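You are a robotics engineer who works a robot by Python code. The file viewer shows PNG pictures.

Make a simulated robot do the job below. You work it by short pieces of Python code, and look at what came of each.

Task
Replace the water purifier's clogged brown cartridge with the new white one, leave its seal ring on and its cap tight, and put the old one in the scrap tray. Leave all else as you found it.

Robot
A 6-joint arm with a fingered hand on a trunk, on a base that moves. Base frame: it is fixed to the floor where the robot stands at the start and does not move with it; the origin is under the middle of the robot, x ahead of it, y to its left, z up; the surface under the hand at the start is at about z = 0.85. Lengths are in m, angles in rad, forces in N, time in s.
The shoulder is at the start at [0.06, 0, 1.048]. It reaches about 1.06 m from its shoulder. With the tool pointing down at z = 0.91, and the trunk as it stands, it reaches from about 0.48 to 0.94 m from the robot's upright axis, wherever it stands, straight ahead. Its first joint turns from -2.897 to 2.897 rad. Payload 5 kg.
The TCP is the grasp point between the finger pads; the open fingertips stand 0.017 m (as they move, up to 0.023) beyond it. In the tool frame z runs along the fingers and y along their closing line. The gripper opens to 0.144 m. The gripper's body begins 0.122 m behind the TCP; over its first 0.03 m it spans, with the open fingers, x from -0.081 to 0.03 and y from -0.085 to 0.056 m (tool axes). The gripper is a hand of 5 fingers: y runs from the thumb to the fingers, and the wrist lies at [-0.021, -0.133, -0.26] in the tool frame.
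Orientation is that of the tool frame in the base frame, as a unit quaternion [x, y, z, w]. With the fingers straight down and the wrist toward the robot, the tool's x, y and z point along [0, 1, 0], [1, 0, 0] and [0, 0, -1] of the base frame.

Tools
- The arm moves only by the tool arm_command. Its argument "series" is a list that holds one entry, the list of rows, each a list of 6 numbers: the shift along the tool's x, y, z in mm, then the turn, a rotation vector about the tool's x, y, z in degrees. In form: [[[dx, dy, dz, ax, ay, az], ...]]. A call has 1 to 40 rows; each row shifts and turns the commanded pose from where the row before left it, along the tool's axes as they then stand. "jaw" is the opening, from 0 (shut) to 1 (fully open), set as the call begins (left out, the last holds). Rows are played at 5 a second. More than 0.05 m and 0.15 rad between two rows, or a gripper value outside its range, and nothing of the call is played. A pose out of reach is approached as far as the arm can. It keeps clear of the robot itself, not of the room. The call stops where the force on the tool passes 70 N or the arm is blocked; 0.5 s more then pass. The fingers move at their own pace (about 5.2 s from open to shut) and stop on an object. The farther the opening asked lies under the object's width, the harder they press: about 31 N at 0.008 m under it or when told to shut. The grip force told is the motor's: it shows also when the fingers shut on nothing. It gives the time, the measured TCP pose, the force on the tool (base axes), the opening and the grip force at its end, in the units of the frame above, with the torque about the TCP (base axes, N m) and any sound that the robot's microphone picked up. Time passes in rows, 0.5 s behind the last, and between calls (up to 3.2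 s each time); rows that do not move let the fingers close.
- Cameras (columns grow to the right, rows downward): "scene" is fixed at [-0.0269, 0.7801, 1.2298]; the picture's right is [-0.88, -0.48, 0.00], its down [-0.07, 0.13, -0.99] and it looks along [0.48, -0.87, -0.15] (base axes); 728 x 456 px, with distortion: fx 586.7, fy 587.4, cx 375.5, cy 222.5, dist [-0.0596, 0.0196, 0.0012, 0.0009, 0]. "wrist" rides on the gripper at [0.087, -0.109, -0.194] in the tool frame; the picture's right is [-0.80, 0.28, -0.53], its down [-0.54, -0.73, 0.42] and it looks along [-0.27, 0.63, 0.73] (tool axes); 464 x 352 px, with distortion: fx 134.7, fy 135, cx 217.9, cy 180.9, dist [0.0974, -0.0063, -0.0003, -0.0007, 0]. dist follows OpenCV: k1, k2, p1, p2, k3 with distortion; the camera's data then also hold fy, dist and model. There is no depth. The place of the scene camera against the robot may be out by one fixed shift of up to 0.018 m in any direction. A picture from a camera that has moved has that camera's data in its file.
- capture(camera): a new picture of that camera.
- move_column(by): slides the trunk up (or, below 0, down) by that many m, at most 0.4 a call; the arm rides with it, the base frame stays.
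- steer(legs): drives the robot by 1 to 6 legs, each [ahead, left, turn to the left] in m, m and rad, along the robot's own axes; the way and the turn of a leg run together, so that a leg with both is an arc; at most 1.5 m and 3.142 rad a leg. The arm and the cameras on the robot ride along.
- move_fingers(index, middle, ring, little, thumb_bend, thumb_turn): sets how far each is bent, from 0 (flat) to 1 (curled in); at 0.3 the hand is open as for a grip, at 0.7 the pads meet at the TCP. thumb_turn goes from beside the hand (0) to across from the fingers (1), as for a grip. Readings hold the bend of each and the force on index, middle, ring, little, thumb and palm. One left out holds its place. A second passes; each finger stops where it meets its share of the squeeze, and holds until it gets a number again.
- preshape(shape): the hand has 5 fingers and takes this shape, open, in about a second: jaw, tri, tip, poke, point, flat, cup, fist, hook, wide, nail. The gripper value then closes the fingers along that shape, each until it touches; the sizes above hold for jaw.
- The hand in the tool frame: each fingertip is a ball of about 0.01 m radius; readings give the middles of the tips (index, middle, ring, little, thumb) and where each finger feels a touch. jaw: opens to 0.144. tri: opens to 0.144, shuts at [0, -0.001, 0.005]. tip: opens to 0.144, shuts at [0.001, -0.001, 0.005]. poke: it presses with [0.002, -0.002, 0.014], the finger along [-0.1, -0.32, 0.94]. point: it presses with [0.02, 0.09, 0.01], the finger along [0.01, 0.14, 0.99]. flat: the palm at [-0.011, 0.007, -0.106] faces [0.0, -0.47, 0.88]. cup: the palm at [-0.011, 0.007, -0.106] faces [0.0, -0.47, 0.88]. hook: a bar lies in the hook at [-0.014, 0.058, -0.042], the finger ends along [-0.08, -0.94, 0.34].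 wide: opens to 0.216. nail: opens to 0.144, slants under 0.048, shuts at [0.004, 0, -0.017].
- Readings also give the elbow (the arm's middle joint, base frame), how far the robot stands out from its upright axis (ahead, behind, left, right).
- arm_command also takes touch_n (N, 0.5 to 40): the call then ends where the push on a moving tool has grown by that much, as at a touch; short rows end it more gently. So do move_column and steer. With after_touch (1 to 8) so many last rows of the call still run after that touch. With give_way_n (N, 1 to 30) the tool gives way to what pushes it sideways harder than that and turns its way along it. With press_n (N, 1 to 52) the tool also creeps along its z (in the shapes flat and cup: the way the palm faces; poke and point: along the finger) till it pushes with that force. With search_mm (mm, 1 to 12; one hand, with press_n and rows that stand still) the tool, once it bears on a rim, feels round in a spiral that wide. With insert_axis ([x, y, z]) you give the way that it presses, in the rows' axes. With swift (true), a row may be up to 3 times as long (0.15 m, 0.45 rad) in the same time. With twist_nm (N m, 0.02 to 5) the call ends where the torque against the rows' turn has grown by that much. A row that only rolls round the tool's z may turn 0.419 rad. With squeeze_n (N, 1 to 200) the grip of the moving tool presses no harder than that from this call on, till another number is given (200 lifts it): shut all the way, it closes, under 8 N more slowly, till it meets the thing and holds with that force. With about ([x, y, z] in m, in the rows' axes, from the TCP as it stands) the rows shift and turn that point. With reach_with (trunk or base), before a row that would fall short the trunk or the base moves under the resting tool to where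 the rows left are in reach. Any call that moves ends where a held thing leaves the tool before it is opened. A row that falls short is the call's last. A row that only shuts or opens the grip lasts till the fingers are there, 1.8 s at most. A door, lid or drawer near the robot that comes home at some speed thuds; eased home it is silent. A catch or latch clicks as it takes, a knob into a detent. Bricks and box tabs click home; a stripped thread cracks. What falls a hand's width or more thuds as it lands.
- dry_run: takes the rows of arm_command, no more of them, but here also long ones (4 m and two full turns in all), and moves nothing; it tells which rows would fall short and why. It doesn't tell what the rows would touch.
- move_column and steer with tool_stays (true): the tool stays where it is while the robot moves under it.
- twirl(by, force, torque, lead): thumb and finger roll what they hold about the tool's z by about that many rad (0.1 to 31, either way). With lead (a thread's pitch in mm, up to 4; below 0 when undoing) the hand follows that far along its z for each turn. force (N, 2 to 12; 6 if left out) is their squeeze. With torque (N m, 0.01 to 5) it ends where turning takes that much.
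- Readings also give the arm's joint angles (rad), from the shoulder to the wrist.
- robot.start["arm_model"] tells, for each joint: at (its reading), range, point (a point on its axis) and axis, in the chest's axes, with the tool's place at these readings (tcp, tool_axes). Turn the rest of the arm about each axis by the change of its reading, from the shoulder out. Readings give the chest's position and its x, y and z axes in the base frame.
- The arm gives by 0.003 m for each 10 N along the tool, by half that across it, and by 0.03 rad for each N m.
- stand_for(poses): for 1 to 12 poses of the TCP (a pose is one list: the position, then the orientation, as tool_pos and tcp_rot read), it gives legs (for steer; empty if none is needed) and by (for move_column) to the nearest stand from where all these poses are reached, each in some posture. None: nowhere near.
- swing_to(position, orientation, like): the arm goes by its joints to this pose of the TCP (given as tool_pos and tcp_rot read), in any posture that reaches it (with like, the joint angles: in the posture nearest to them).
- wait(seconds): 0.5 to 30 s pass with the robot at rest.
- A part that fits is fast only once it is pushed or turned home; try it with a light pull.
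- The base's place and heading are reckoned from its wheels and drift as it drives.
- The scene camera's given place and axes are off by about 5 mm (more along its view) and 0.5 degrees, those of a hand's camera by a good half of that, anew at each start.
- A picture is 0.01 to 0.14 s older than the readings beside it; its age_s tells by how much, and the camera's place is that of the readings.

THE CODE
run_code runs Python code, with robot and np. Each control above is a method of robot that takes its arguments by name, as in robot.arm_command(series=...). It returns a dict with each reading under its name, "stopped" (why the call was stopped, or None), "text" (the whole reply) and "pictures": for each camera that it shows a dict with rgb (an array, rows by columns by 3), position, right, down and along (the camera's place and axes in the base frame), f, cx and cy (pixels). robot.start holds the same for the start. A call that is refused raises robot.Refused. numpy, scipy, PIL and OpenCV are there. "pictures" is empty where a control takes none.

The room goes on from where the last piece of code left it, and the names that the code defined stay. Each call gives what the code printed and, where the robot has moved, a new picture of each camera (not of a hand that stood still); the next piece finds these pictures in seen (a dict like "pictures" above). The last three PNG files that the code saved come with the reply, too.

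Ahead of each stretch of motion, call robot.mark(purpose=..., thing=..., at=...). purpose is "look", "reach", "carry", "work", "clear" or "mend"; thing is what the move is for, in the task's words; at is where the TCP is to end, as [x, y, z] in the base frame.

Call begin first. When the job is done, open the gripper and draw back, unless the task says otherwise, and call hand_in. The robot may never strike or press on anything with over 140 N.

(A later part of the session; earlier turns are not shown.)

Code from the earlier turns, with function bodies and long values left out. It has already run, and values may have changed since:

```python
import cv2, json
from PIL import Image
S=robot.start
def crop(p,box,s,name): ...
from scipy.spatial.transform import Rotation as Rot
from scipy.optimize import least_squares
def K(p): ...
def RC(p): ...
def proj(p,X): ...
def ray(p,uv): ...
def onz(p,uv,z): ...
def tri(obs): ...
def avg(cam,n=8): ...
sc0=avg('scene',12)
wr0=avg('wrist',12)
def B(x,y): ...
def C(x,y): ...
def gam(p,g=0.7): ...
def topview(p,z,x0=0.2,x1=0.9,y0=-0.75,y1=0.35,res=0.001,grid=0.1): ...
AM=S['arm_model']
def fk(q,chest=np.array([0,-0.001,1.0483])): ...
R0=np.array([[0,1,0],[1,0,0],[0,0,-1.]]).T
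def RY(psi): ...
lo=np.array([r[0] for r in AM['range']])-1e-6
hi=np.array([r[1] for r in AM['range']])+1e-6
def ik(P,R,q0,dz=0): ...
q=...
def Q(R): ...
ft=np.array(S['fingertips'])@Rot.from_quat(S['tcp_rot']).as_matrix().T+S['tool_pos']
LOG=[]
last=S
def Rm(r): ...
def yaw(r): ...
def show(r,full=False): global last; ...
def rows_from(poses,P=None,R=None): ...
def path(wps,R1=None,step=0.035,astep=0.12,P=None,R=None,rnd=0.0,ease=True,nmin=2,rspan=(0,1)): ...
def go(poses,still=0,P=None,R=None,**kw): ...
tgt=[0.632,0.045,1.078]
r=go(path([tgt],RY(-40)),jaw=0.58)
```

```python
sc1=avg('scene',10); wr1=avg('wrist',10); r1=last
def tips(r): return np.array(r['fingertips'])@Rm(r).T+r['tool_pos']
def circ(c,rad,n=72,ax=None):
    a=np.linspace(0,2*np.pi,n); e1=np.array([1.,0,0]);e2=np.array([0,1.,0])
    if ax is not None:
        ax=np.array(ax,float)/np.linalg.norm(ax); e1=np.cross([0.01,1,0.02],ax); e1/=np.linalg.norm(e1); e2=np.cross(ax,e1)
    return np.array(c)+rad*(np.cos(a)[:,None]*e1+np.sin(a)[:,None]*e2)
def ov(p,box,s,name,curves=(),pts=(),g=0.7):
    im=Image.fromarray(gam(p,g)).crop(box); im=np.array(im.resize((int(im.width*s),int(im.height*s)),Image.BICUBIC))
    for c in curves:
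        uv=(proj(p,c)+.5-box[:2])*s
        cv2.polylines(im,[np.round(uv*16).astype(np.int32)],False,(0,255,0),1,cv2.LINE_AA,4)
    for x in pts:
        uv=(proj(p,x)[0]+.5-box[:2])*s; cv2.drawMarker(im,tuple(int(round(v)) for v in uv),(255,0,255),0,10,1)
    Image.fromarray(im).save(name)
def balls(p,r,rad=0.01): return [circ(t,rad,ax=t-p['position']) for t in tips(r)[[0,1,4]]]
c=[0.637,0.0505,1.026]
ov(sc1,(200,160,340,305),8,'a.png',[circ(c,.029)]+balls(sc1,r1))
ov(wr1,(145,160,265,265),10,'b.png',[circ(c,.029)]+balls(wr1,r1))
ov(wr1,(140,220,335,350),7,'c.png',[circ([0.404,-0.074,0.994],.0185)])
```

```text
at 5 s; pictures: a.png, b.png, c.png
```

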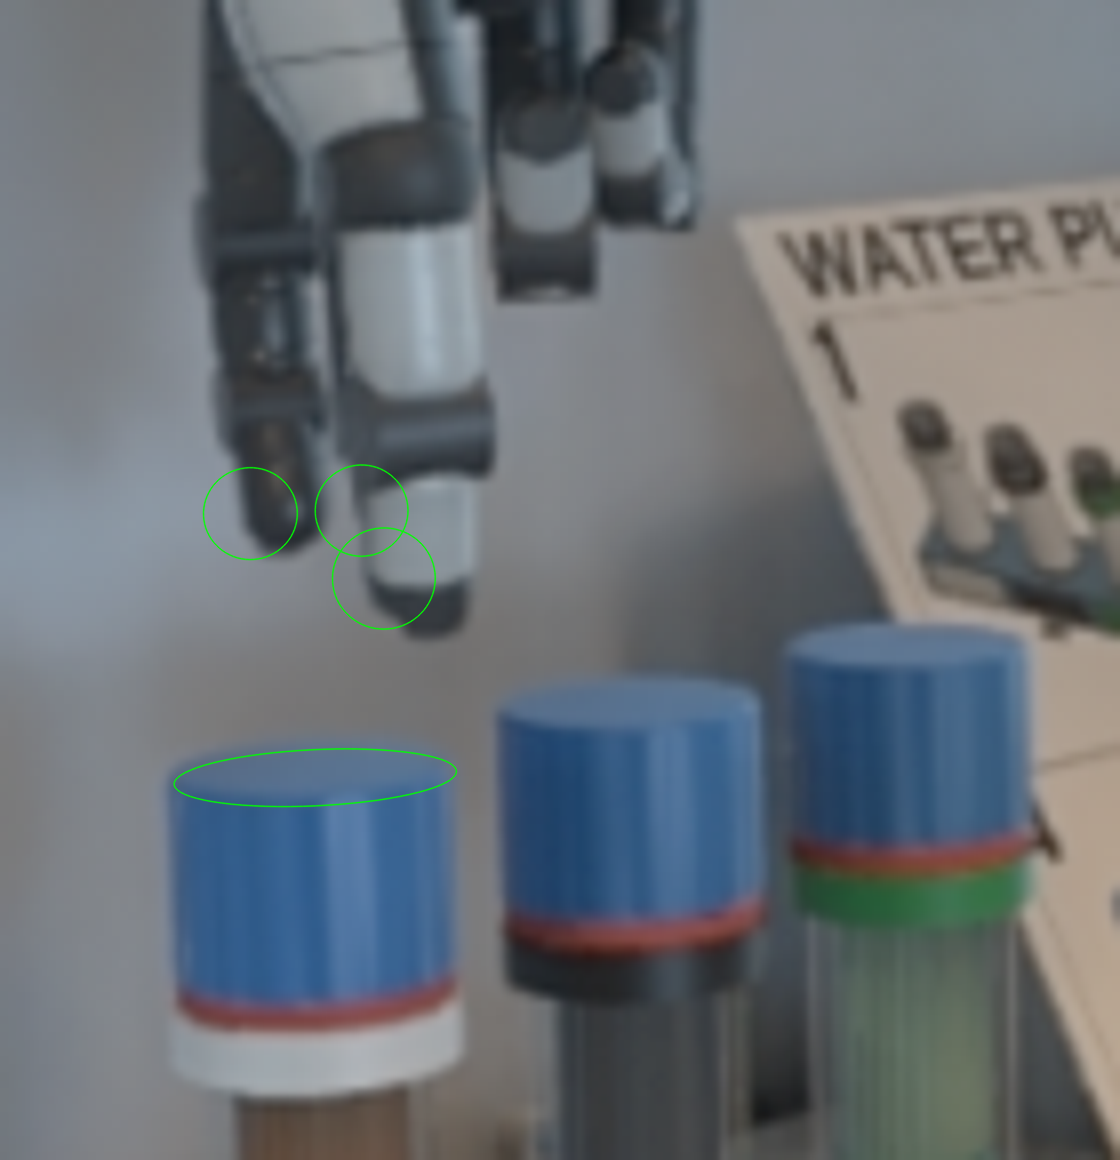

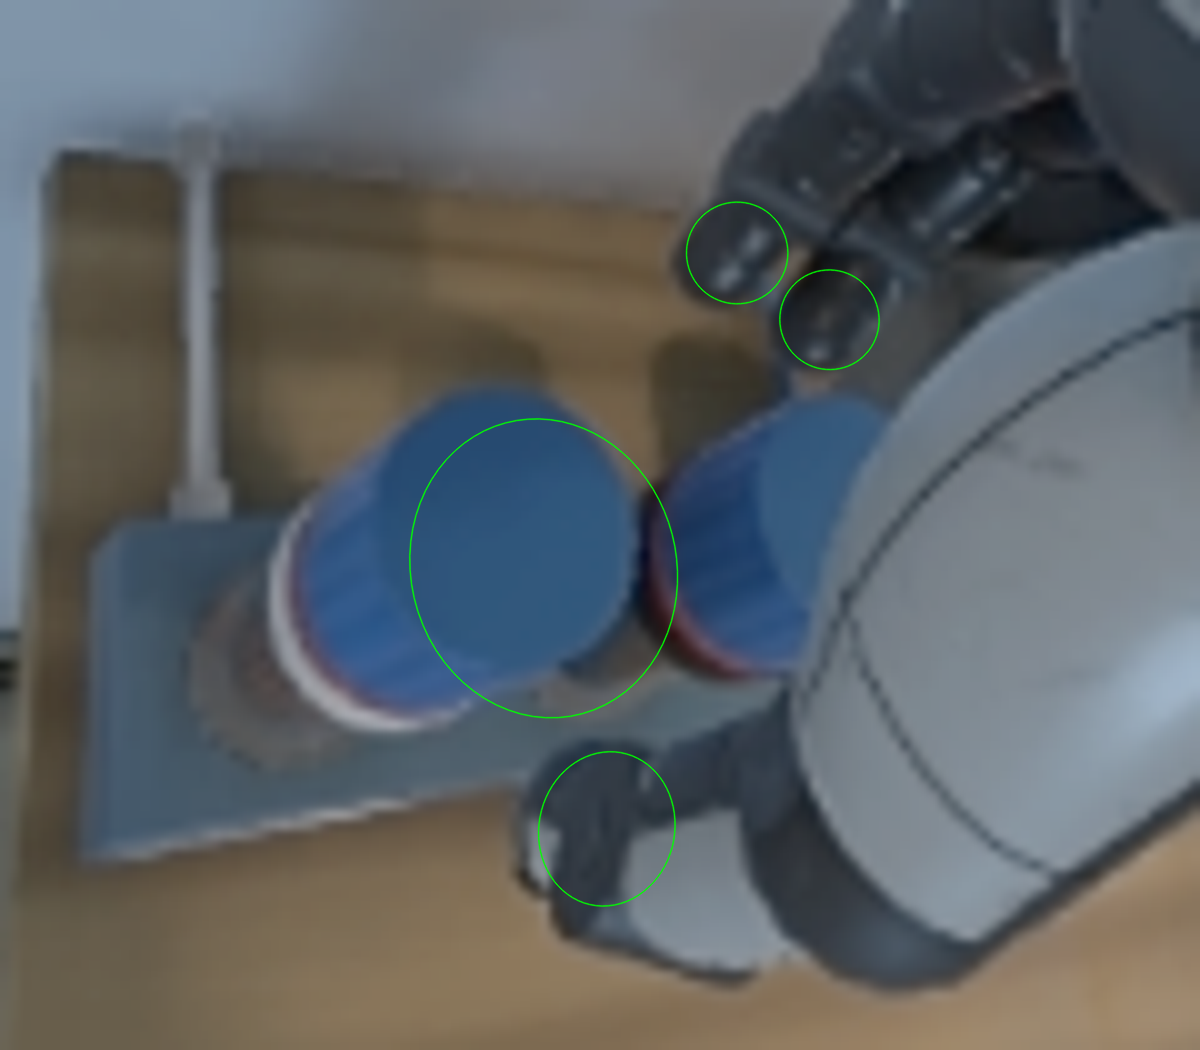

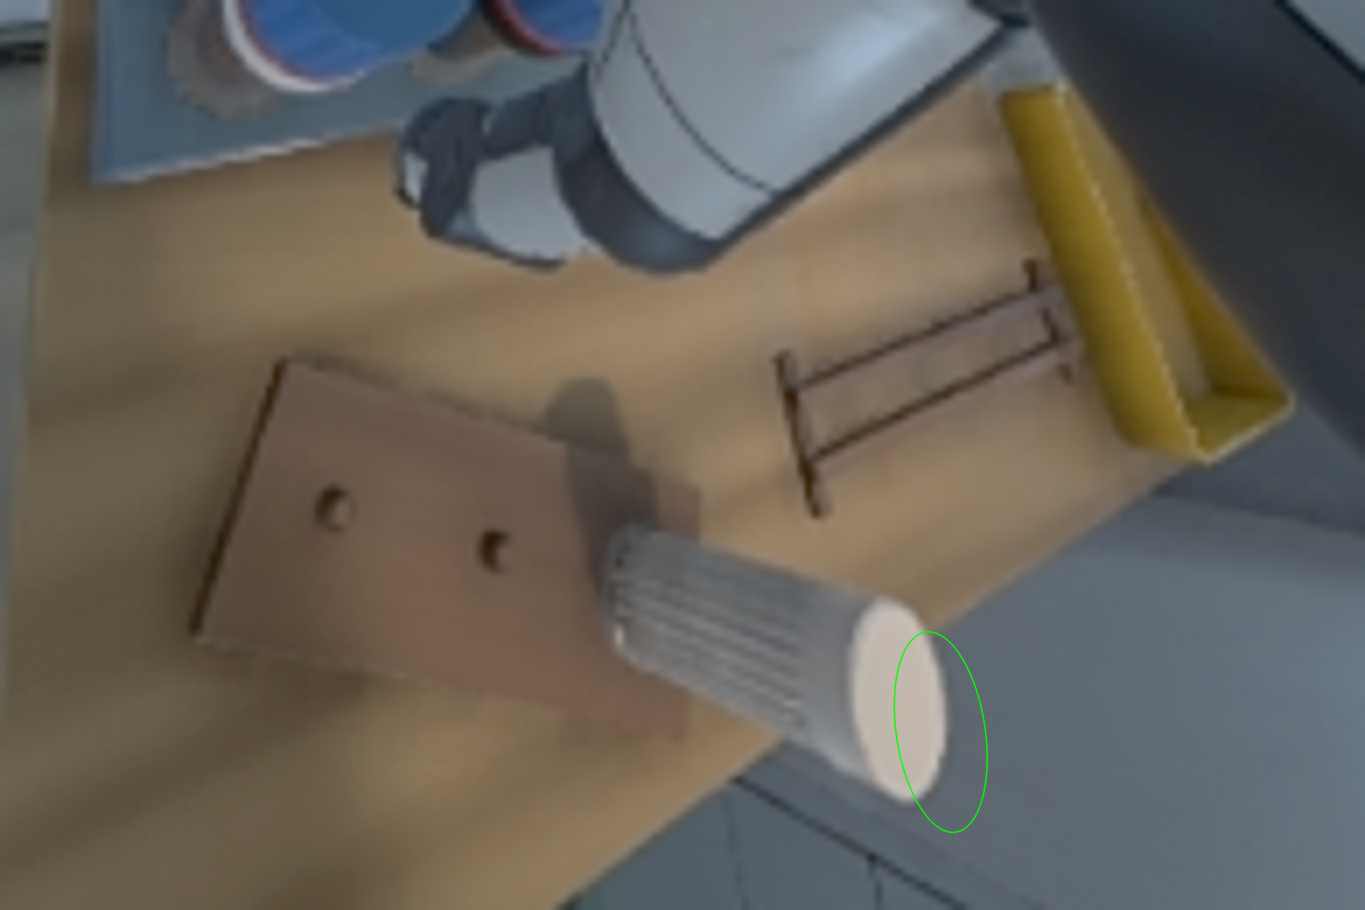

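```python
def px(box,s): return lambda x,y:(box[0]+x/s-.5,box[1]+y/s-.5)
A8=px((205,230),8); D7=px((370,250),7); W10=px((145,160),10); W7=px((140,220),7); S8=px((200,160),8); S5=px((420,0),5)
def corr(p,cs,cw):
    c=cs if p['f']>300 else cw
    R=RC(p); U,_,Vt=np.linalg.svd(R); R=U@Vt
    q=dict(p); q['position']=p['position']+R.T@c[:3]; R2=Rot.from_rotvec(c[3:]).as_matrix()@R
    q['right'],q['down'],q['along']=R2; return q
OBS={'cap1':[(sc0,A8(271,208),.3),(wr0,C(320,126),.5),(wr1,W10(508,531),.3)],
'cap2':[(sc0,A8(589,143),.3),(wr0,C(500,298),.5)],
'cap3':[(sc0,A8(868,87),.3),(wr0,C(650,440),.5)],
'new':[(sc0,D7(191,187),.3),(wr0,C(177,605),.4),(wr1,W7(898,698),.4)],
'bFR':[(sc0,B(1314,648),.6),(wr0,C(166,848),.6),(wr1,W7(685,738),.7)],
'bBR':[(wr0,C(366,812),.6),(wr1,W7(698,487),.7)],
'bBL':[(sc0,B(685,680),.6),(wr0,C(200,502),1),(wr1,W7(288,362),.6)],
'bFL':[(sc0,B(757,757),.6),(wr1,W7(200,635),.6)],
'peg1':[(sc0,A8(938,1022),.5),(wr1,W7(337,513),.5)],
'peg2':[(sc0,B(1004,632),.5),(wr1,W7(502,555),.6)],
'rBL':[(sc0,D7(300,570),.8),(wr0,C(528,862),.6),(wr1,W7(785,352),.6)],
'rFL':[(sc0,D7(478,608),.8),(wr0,C(443,936),.6),(wr1,W7(822,515),.6)],
'screw':[(sc0,A8(772,912),.6),(wr0,C(424,570),.6)]}
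KNOWN=[(sc0,S5(508,984),tips(S)[4],1.2),(sc0,S5(103,965),tips(S)[0],1.2),(sc1,S8(418,585),tips(r1)[4],.7),(sc1,S8(283,510),tips(r1)[0],.7),(wr1,W10(728,250),tips(r1)[0],.7),(wr1,W10(822,320),tips(r1)[1],.7)]
def bundle():
    global CS,CW,PT
    names=list(OBS); x0=np.r_[np.zeros(12),np.concatenate([tri([(p,uv) for p,uv,_ in OBS[n]])[0] for n in names])]
    def f(x):
        cs,cw=x[:6],x[6:12]; res=[cs[:3]/0.01,cs[3:]/0.008,cw[:3]/0.0025,cw[3:]/0.005]
        for i,n in enumerate(names):
            for p,uv,s in OBS[n]: res.append((proj(corr(p,cs,cw),x[12+3*i:15+3*i])[0]-uv)/s)
        for p,uv,X,s in KNOWN: res.append((proj(corr(p,cs,cw),X)[0]-uv)/s)
        return np.concatenate(res)
    s=least_squares(f,x0,loss='soft_l1',x_scale=0.003); cov=np.sqrt(np.diag(np.linalg.inv(s.jac.T@s.jac)))
    CS,CW=s.x[:6],s.x[6:12]; PT={n:s.x[12+3*i:15+3*i] for i,n in enumerate(names)}
    print('cs',CS,'cw',CW,'rms',np.sqrt(np.mean(s.fun**2)),'max',abs(s.fun).max())
    for i,n in enumerate(names): print(n,PT[n],cov[12+3*i:15+3*i])
bundle()
def cc(p): return corr(p,CS,CW)
c=PT['cap1']
cur=[circ(c,.029),circ(c-[0,0,.044],.029),circ(c-[0,0,.049],.030),circ(c-[0,0,.062],.030),circ(c-[0,0,.136],.0185)]
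ov(cc(sc1),(200,220,300,350),9,'a.png',cur)
ov(cc(wr1),(145,160,265,265),10,'b.png',cur)
ov(cc(wr0),(40,15,180,190),7,'c.png',cur+[circ(PT['new'],.0185),circ(PT['new']-[0,0,.128],.0185)])
```

```text
cs [-0.0023 -0.0016 -0.0008  0.0046  0.0047 -0.0067] cw [ 0.0026 -0.0003 -0.0056 -0.0028 -0.0027 -0.0047] rms 0.5991465486364035 max 2.383725092279617
cap1 [0.6439 0.0556 1.0265] [0.0012 0.0017 0.0014]
cap2 [ 0.6301 -0.0335  1.0258] [0.0015 0.0017 0.0013]
cap3 [ 0.616  -0.1217  1.025 ] [0.0015 0.0017 0.0013]
new [ 0.4089 -0.068   0.9909] [0.0018 0.0018 0.0014]
bFR [ 0.3642 -0.074   0.8605] [0.0021 0.0022 0.0016]
bBR [ 0.4204 -0.1128  0.8583] [0.0023 0.0022 0.0028]
bBL [0.5331 0.0506 0.8615] [0.0019 0.0022 0.0018]
bFL [0.4771 0.0887 0.8608] [0.002  0.0022 0.0018]
peg1 [0.4873 0.0444 0.8732] [0.0019 0.0022 0.0017]
peg2 [ 0.4483 -0.0117  0.872 ] [0.002  0.0023 0.0016]
rBL [ 0.4382 -0.1881  0.8536] [0.0023 0.0024 0.002 ]
rFL [ 0.381  -0.1807  0.8539] [0.0021 0.0021 0.002 ]
screw [ 0.58   -0.0263  0.8564] [0.002  0.0021 0.0017]
at 5 s; pictures: a.png, b.png, c.png
```

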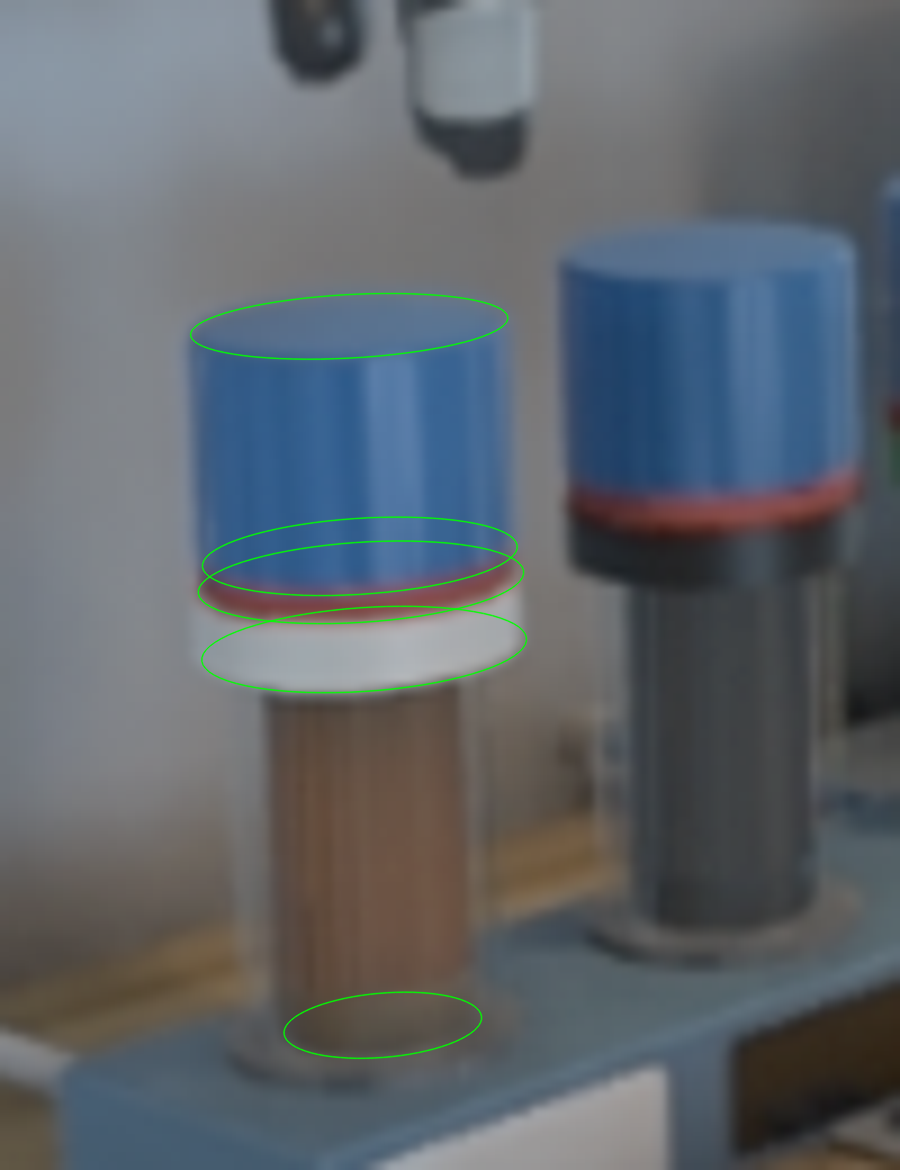

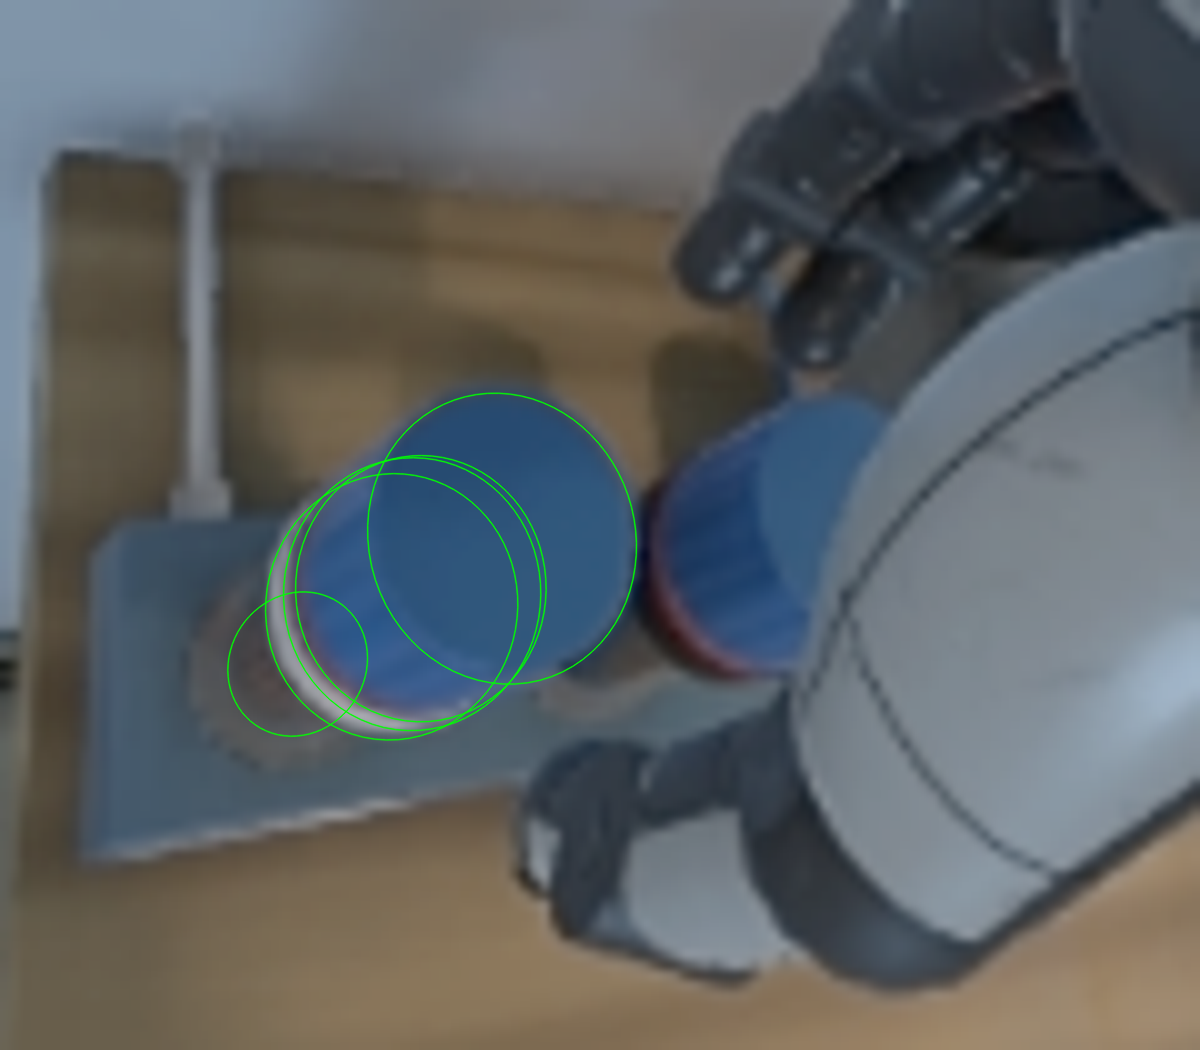

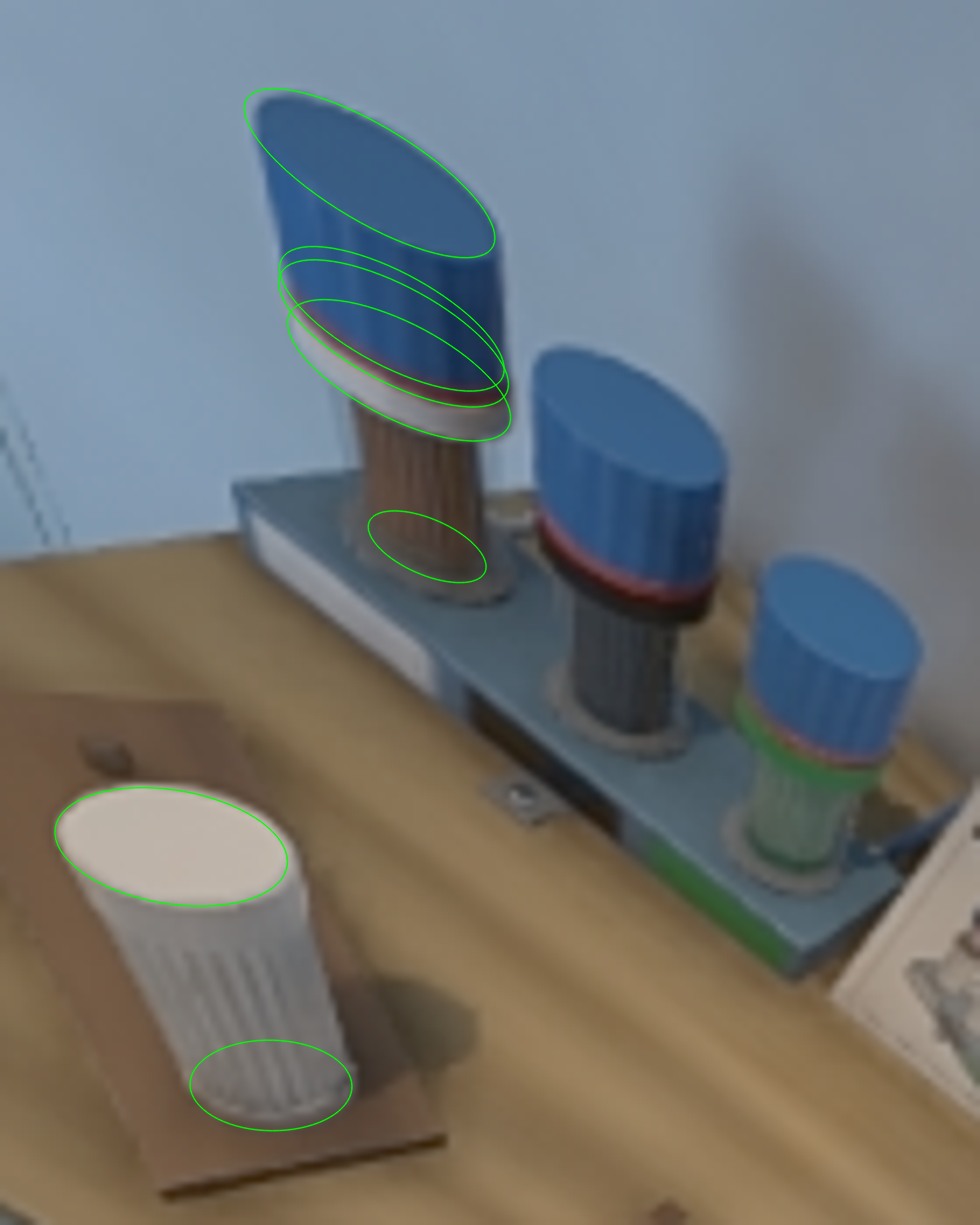

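```python
AX=np.array([0.6445,0.0555])
robot.mark(purpose='reach',thing='cap of the brown cartridge',at=[*AX,1.016])
go(path([[*AX,1.048],[*AX,1.016]],RY(-45),step=0.014,rnd=0.015,rspan=(0,0.6)),jaw=0.53)
r=show(robot.arm_command(series=[[[0]*6]],jaw=0.0,squeeze_n=30),True)
wr2=avg('wrist',6); sc2=avg('scene',6); r2=r
ov(cc(wr2),(145,150,265,265),9,'b.png',cur[:2]+balls(wr2,r2))
ov(cc(sc2),(200,200,310,320),9,'a.png',cur[:2]+balls(sc2,r2))
```

```text
t 6.8 stop None pos [0.6429 0.0552 1.0153] yaw -45.1 zaxis [-0.0026  0.0011 -1.    ] 
  F [0.1, 0.8, -0.2] M [-0.01, -0.01, 0.01] w 0.0765 gf 0.0 ff [0.0, 0.0, 0.0, 0.0, 0.0, 0.0]
    joints allow a turn about the tool's z of: [1.571, -0.698]
t: 8.7
tool_pos: [0.6431, 0.0549, 1.0153]
tcp_rot: [0.924, 0.383, 0.0, -0.001]
wrist_force: [1.0, -1.1, 0.3]
mean force: [0.3, -0.58, 0.05]
moment: [0.02, -0.06, 0.01]
gripper_width: 0.048
finger_force: 29.9
shape: tri
bend: [0.55, 0.56, 0.98, 0.99, 0.57, 1.0]
finger forces: [14.3, 13.3, 0.0, 0.0, 25.9, 0.0]
fingertips: [[0.012, 0.0359, 0.0058], [-0.0127, 0.0351, 0.0052], [-0.035, -0.0098, -0.0849], [-0.0512, -0.0102, -0.094], [-0.0002, -0.0338, 0.0042]]
touch: [[0.0111, 0.0283, 0.0061], [-0.0112, 0.0277, 0.0048], -, -, [0.0012, -0.0261, 0.0042]]
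joint angles: [-0.274, 0.161, 0.0, 1.787, -0.997, 1.131, 1.091]
elbow: [0.1551, 0.0269, 1.3912]
joints allow a turn about the tool's z of: [1.571, -0.698]
trunk travel left (down, up): [-0.457, 0.133]
robot x, y, heading: [-0.0013, 0.0008, -0.0]
stands out: [0.713, 0.319, 0.319, 0.319]
chest position: [0.0009, 0.0011, 1.048]
chest axes: [[1.0, 0.0, -0.0011], [0.0, 1.0, -0.0006], [0.0011, 0.0006, 1.0]]
at 9 s; pictures: scene, wrist, b.png, a.png
```

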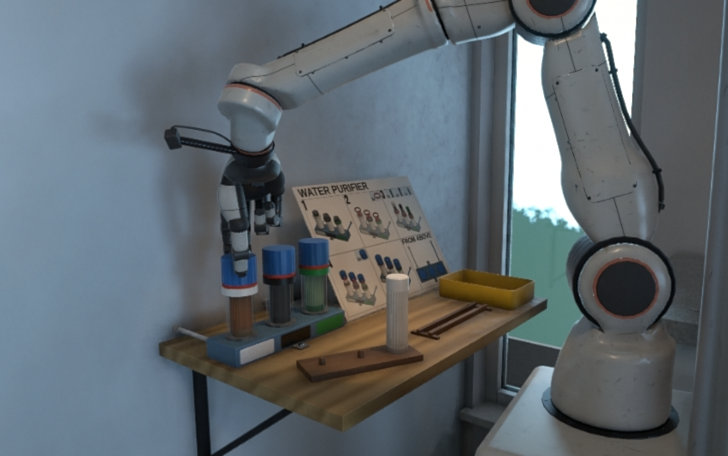

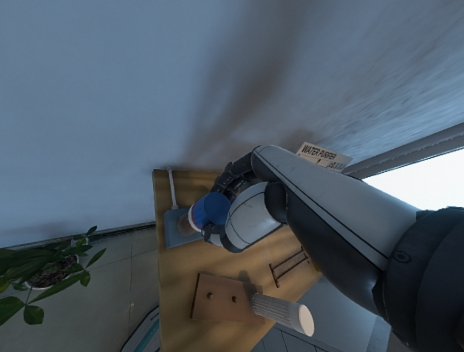

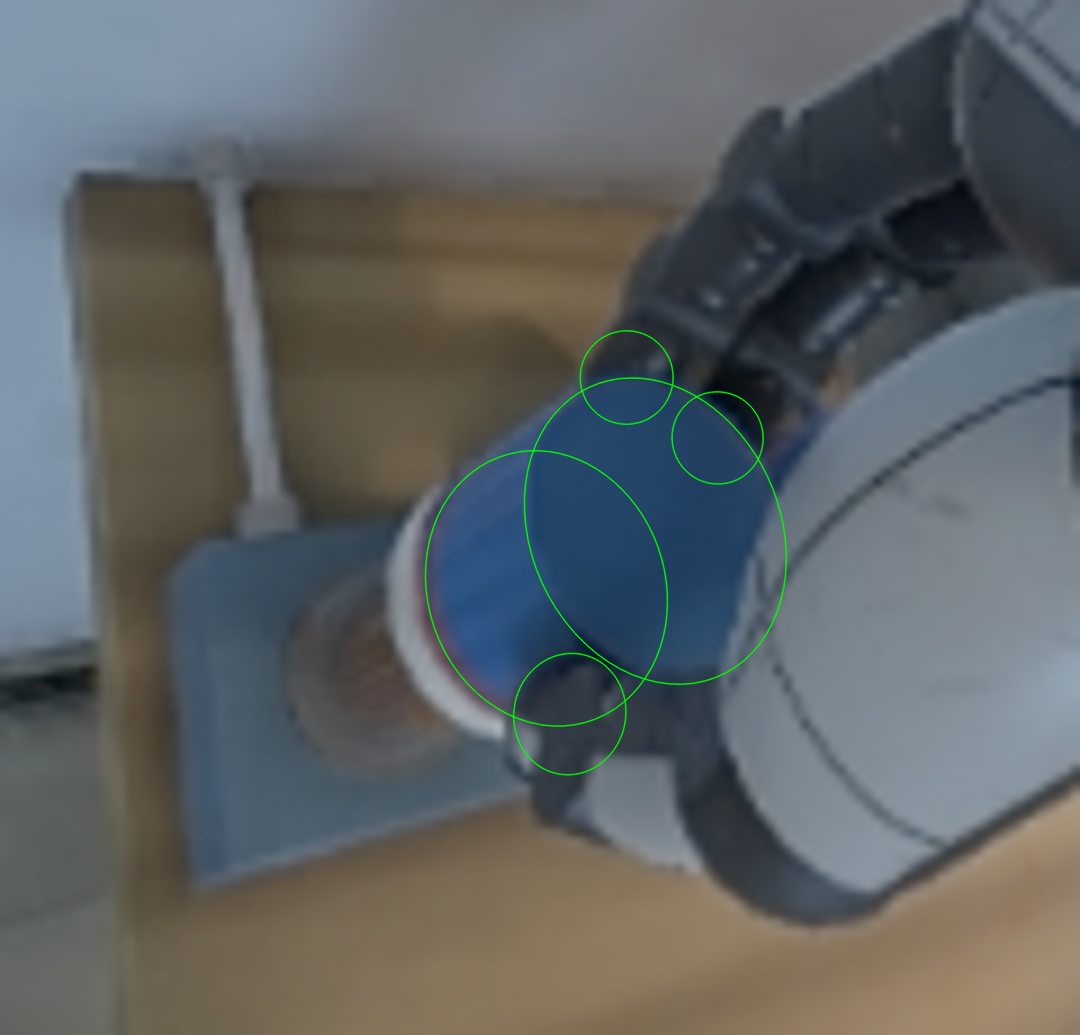

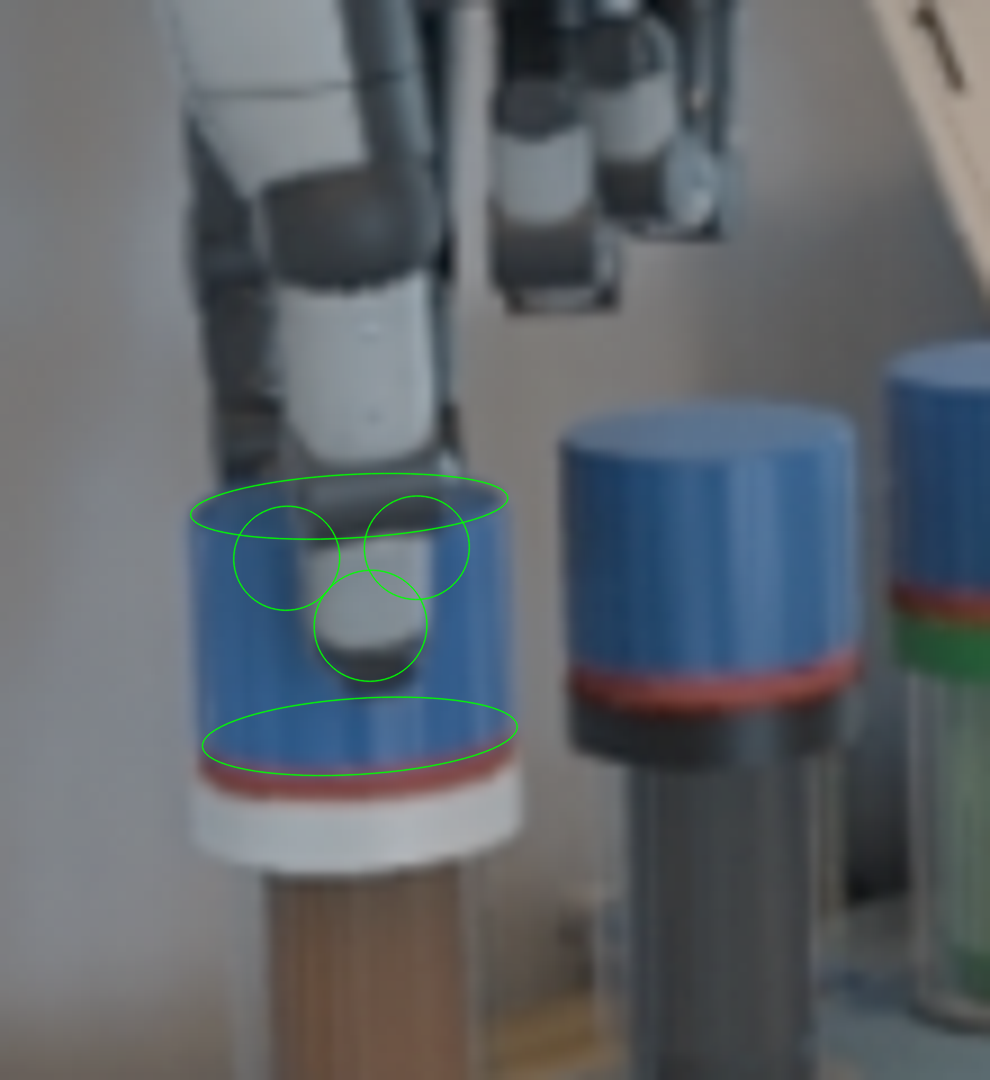

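```python
def c3(P):
    P=np.array(P,float)[:,:2]; A=2*(P[1:]-P[0]); b=(P[1:]**2).sum(1)-(P[0]**2).sum(); c=np.linalg.solve(A,b); return c,np.linalg.norm(P[0]-c)
def held(r):
    c,rad=c3(np.array(r['fingertips'])[[0,1,4]]); return c,rad,Rm(r)@np.r_[c,0.005]+r['tool_pos']
print(held(r2), r2['touch'])
for n,a in [(18,7.5),(9,15),(27,5)]:
    print(robot.dry_run(series=[[[0,0,-0.08,0,0,-a]]*n])['text'])
q=np.array(r2['joint angles'])
for psi in range(-45,100,10):
    q,e,pts=ik(np.array(r2['tool_pos']),RY(psi),q); print(psi,q.round(2),round(e,4))
```

```text
(array([0.0007, 0.002 ]), np.float64(0.03576605798890886), array([0.645 , 0.054 , 1.0103])) [[0.0111, 0.0283, 0.0061], [-0.0112, 0.0277, 0.0048], None, None, [0.0012, -0.0261, 0.0042]]
every row is in reach
fingertips at the last pose, as now bent (base frame): [[0.631, 0.092, 1.011], [0.656, 0.09, 1.012], [0.678, 0.045, 1.102], [0.694, 0.045, 1.111], [0.643, 0.021, 1.012]]
every row is in reach
fingertips at the last pose, as now bent (base frame): [[0.631, 0.092, 1.01], [0.656, 0.09, 1.011], [0.678, 0.045, 1.101], [0.694, 0.045, 1.11], [0.643, 0.021, 1.012]]
every row is in reach
fingertips at the last pose, as now bent (base frame): [[0.631, 0.092, 1.011], [0.656, 0.09, 1.013], [0.678, 0.045, 1.102], [0.694, 0.045, 1.111], [0.643, 0.021, 1.013]]
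-45 [-0.28  0.17  0.    1.78 -1.    1.13  1.09] 0.0
-35 [-0.24  0.12  0.    1.84 -0.92  0.98  0.96] 0.0
-25 [-0.2   0.09  0.    1.88 -0.79  0.83  0.77] 0.0
-15 [-0.15  0.06  0.    1.91 -0.62  0.71  0.52] 0.0
-5 [-0.1   0.05  0.    1.92 -0.38  0.63  0.18] 0.0
5 [-0.05  0.06  0.    1.91 -0.11  0.61 -0.23] 0.0
15 [-0.    0.08  0.    1.89  0.13  0.65 -0.63] 0.0
25 [ 0.04  0.11  0.    1.85  0.28  0.75 -0.98] 0.0
35 [ 0.08  0.15  0.    1.8   0.36  0.88 -1.27] 0.0
45 [ 0.11  0.2   0.    1.74  0.38  1.02 -1.51] 0.0
55 [ 0.13  0.26  0.    1.66  0.36  1.18 -1.72] 0.0
65 [ 0.14  0.33  0.    1.57  0.31  1.33 -1.91] 0.0
75 [ 0.14  0.39  0.    1.48  0.25  1.49 -2.09] 0.0
85 [ 0.13  0.46  0.    1.38  0.16  1.65 -2.27] 0.0
95 [ 0.12  0.53  0.    1.28  0.06  1.82 -2.45] 0.0
at 9 s; pictures: scene, wrist
```

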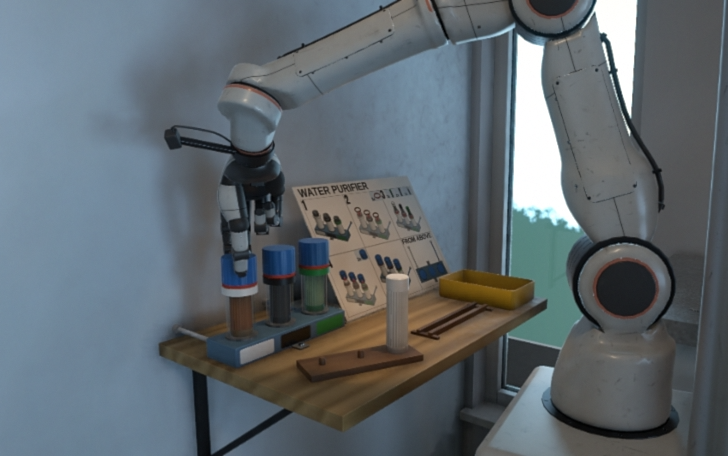

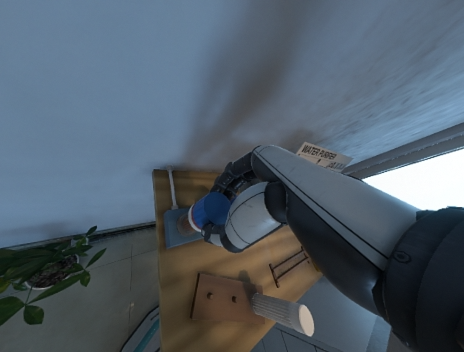

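```python
def turnrows(deg,step=5.0,pitch=3.0):
    n=max(2,int(np.ceil(abs(deg)/step))); w=np.r_[0.33,0.67,np.ones(n-2),0.67,0.33]; w=w/w.sum()*deg
    return [[0,0,float(-a/360*pitch),0,0,float(-a)] for a in w]
robot.mark(purpose='work',thing='cap of the brown cartridge',at=[0.645,0.054,1.017])
r=show(robot.arm_command(series=[turnrows(100)],about=[0.0007,0.002,0],twist_nm=2.0)); print(held(r),r['fingertips'])
wr3=avg('wrist',6); sc3=avg('scene',6); r3=r
T=Rm(r); c0=np.array([0.645,0.054,1.026])
ov(cc(wr3),(145,150,265,265),9,'b.png',cur[:2]+balls(wr3,r3))
ov(cc(sc3),(180,190,310,320),8,'a.png',[np.array([c0-T[:,1]*0.09,c0-T[:,1]*0.061,c0-T[:,1]*0.061-[0,0,0.04]]),np.array([c0+T[:,1]*0.09,c0+T[:,1]*0.061,c0+T[:,1]*0.061-[0,0,0.04]])]+balls(sc3,r3))
```

```text
t 13.4 stop None pos [0.6454 0.0513 1.0149] yaw 54.8 zaxis [ 0.0025  0.0013 -1.    ] 
  F [1.5, -1.6, 2.5] M [-0.05, 0.06, -0.03] w 0.0473 gf 29.9 ff [14.6, 13.5, 0.1, 0.1, 29.4, 0.0]
    touch: [[0.011, 0.0293, 0.0064], [-0.0108, 0.0284, 0.0051], -, -, [0.002, -0.0263, 0.0043]]
    joints allow a turn about the tool's z of: [0.698, -1.047]
(array([0.0007, 0.002 ]), np.float64(0.03576605798890886), array([0.6459, 0.0533, 1.0099])) [[0.012, 0.0359, 0.0058], [-0.0127, 0.0351, 0.0052], [-0.0362, -0.006, -0.093], [-0.0523, -0.0082, -0.1005], [-0.0002, -0.0338, 0.0042]]
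at 13 s; pictures: scene, wrist, b.png, a.png
```

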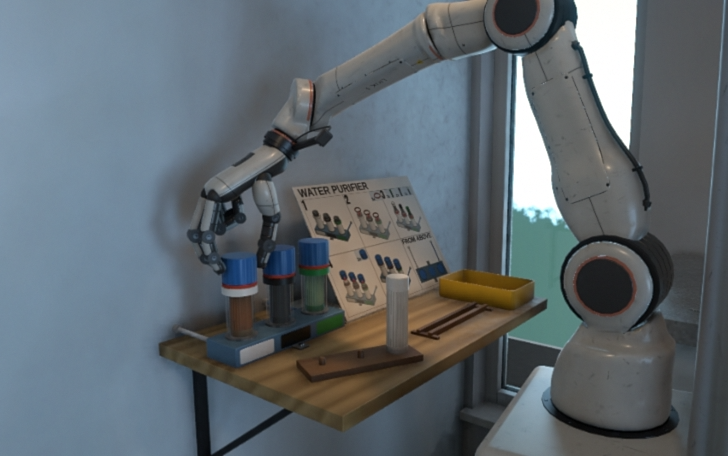

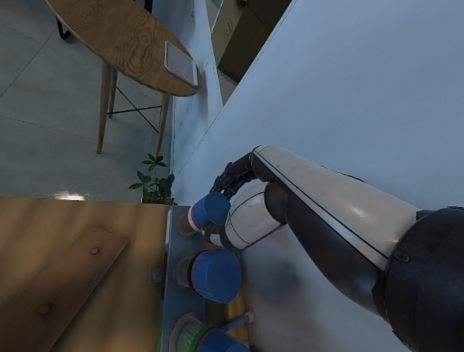

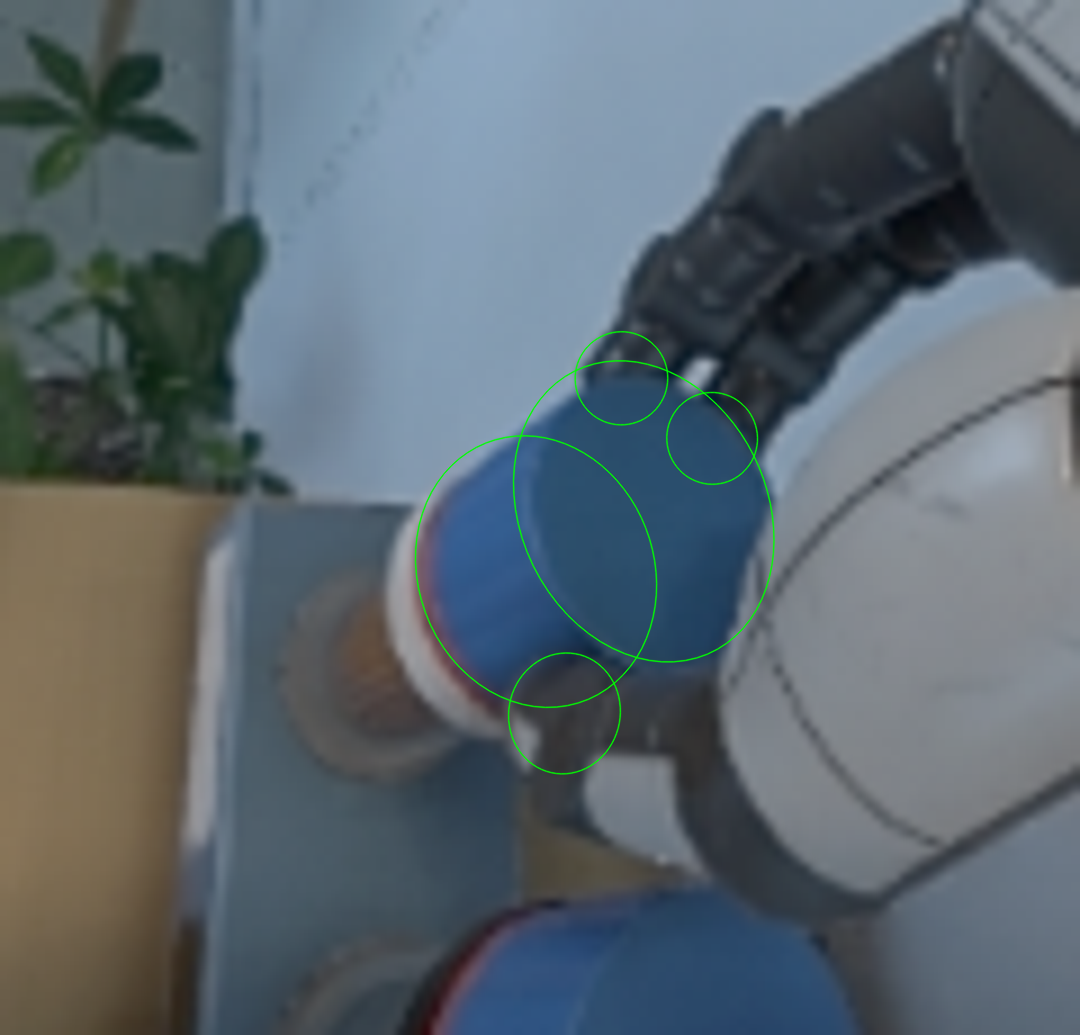

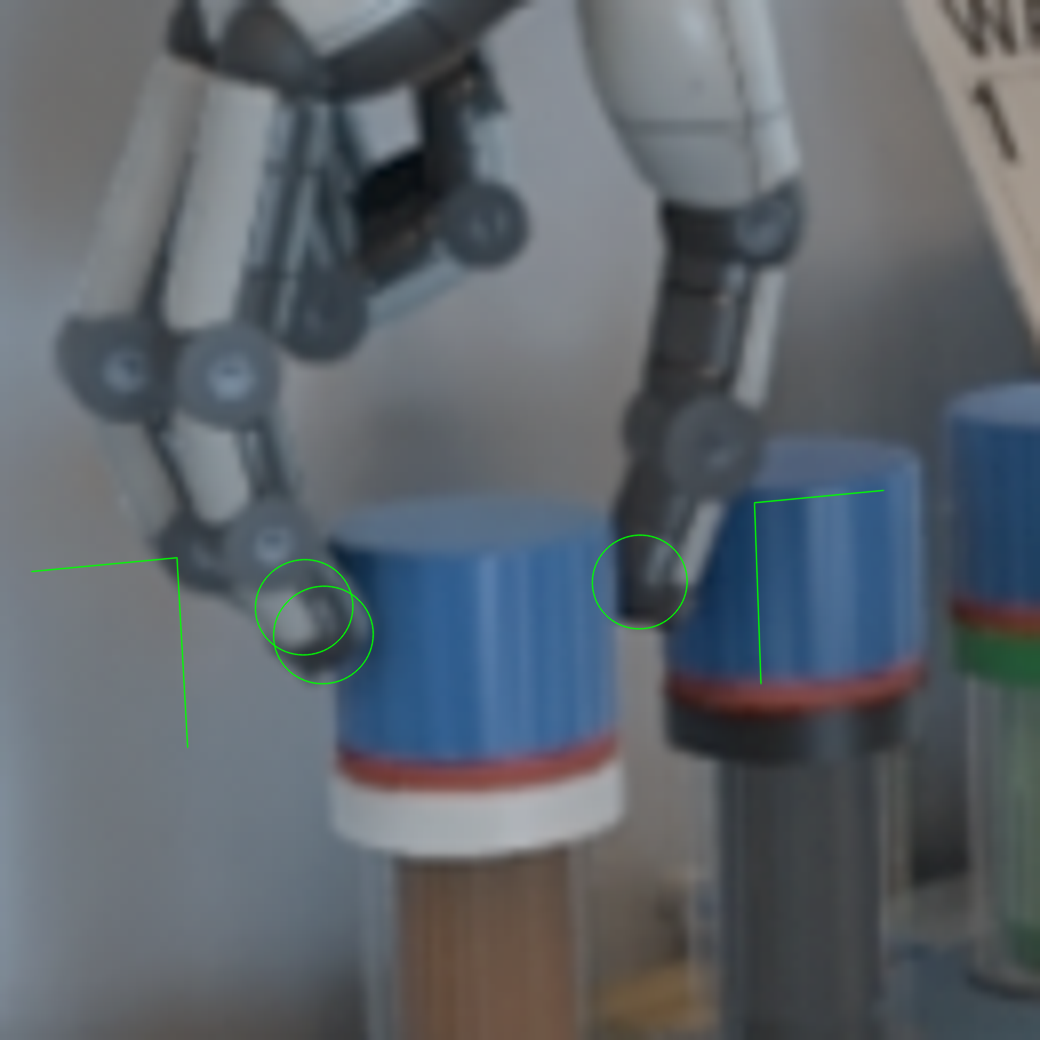

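```python
AB=[0.0007,0.002,0]
robot.mark(purpose='work',thing='cap of the brown cartridge',at=[0.645,0.054,1.018])
r=show(robot.arm_command(series=[[[0]*6]+turnrows(-105,step=8,pitch=0)],about=AB,jaw=0.47))
r=show(robot.arm_command(series=[[[0]*6]],jaw=0.0)); print(held(r))
r=show(robot.arm_command(series=[turnrows(110,pitch=5)],about=AB,twist_nm=2.0)); print(held(r),r['fingertips'])
sc4=avg('scene',6); r4=r
ov(cc(sc4),(180,190,310,320),8,'a.png')
```

```text
t 18.0 stop None pos [0.6435 0.056  1.0146] yaw -50.4 zaxis [-0.0007  0.0019 -1.    ] 
  F [-0.5, 0.7, 0.0] M [-0.02, 0.05, -0.01] w 0.0679 gf 0.0 ff [0.1, 0.0, 0.0, 0.1, 0.0, 0.0]
    joints allow a turn about the tool's z of: [1.571, -0.873]
t 19.7 stop None pos [0.6428 0.0539 1.0153] yaw -50.4 zaxis [ 0.  0. -1.] 
  F [2.4, -2.0, -1.0] M [0.01, 0.03, -0.04] w 0.047 gf 30.0 ff [17.3, 15.2, 0.0, 0.0, 28.5, 0.0]
    mean force: [0.92, -1.36, 0.18]
    touch: [[0.0118, 0.0288, 0.0053], [-0.0099, 0.028, 0.0067], -, -, [0.002, -0.0275, 0.0045]]
    joints allow a turn about the tool's z of: [1.571, -0.873]
(array([0.0025, 0.0018]), np.float64(0.03601913744259743), array([0.6459, 0.0541, 1.0103]))
t 24.8 stop None pos [0.6454 0.0521 1.0154] yaw 59.6 zaxis [ 0.0082 -0.0002 -1.    ] 
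  F [3.4, 0.6, -0.4] M [-0.03, 0.03, -0.01] w 0.046 gf 29.8 ff [16.7, 14.5, 0.0, 0.0, 28.1, 0.1]
    touch: [[0.0115, 0.0292, 0.0058], [-0.01, 0.0287, 0.0059], -, -, [0.0013, -0.0268, 0.0037]]
    joints allow a turn about the tool's z of: [0.873, -1.047]
(array([0.0005, 0.0009]), np.float64(0.03672632699282131), array([0.6455, 0.0531, 1.0104])) [[0.012, 0.0358, 0.0059], [-0.0124, 0.0353, 0.0059], [-0.0361, -0.006, -0.0926], [-0.0521, -0.0086, -0.1006], [-0.0003, -0.0358, 0.0042]]
at 25 s; pictures: scene, wrist, a.png
```

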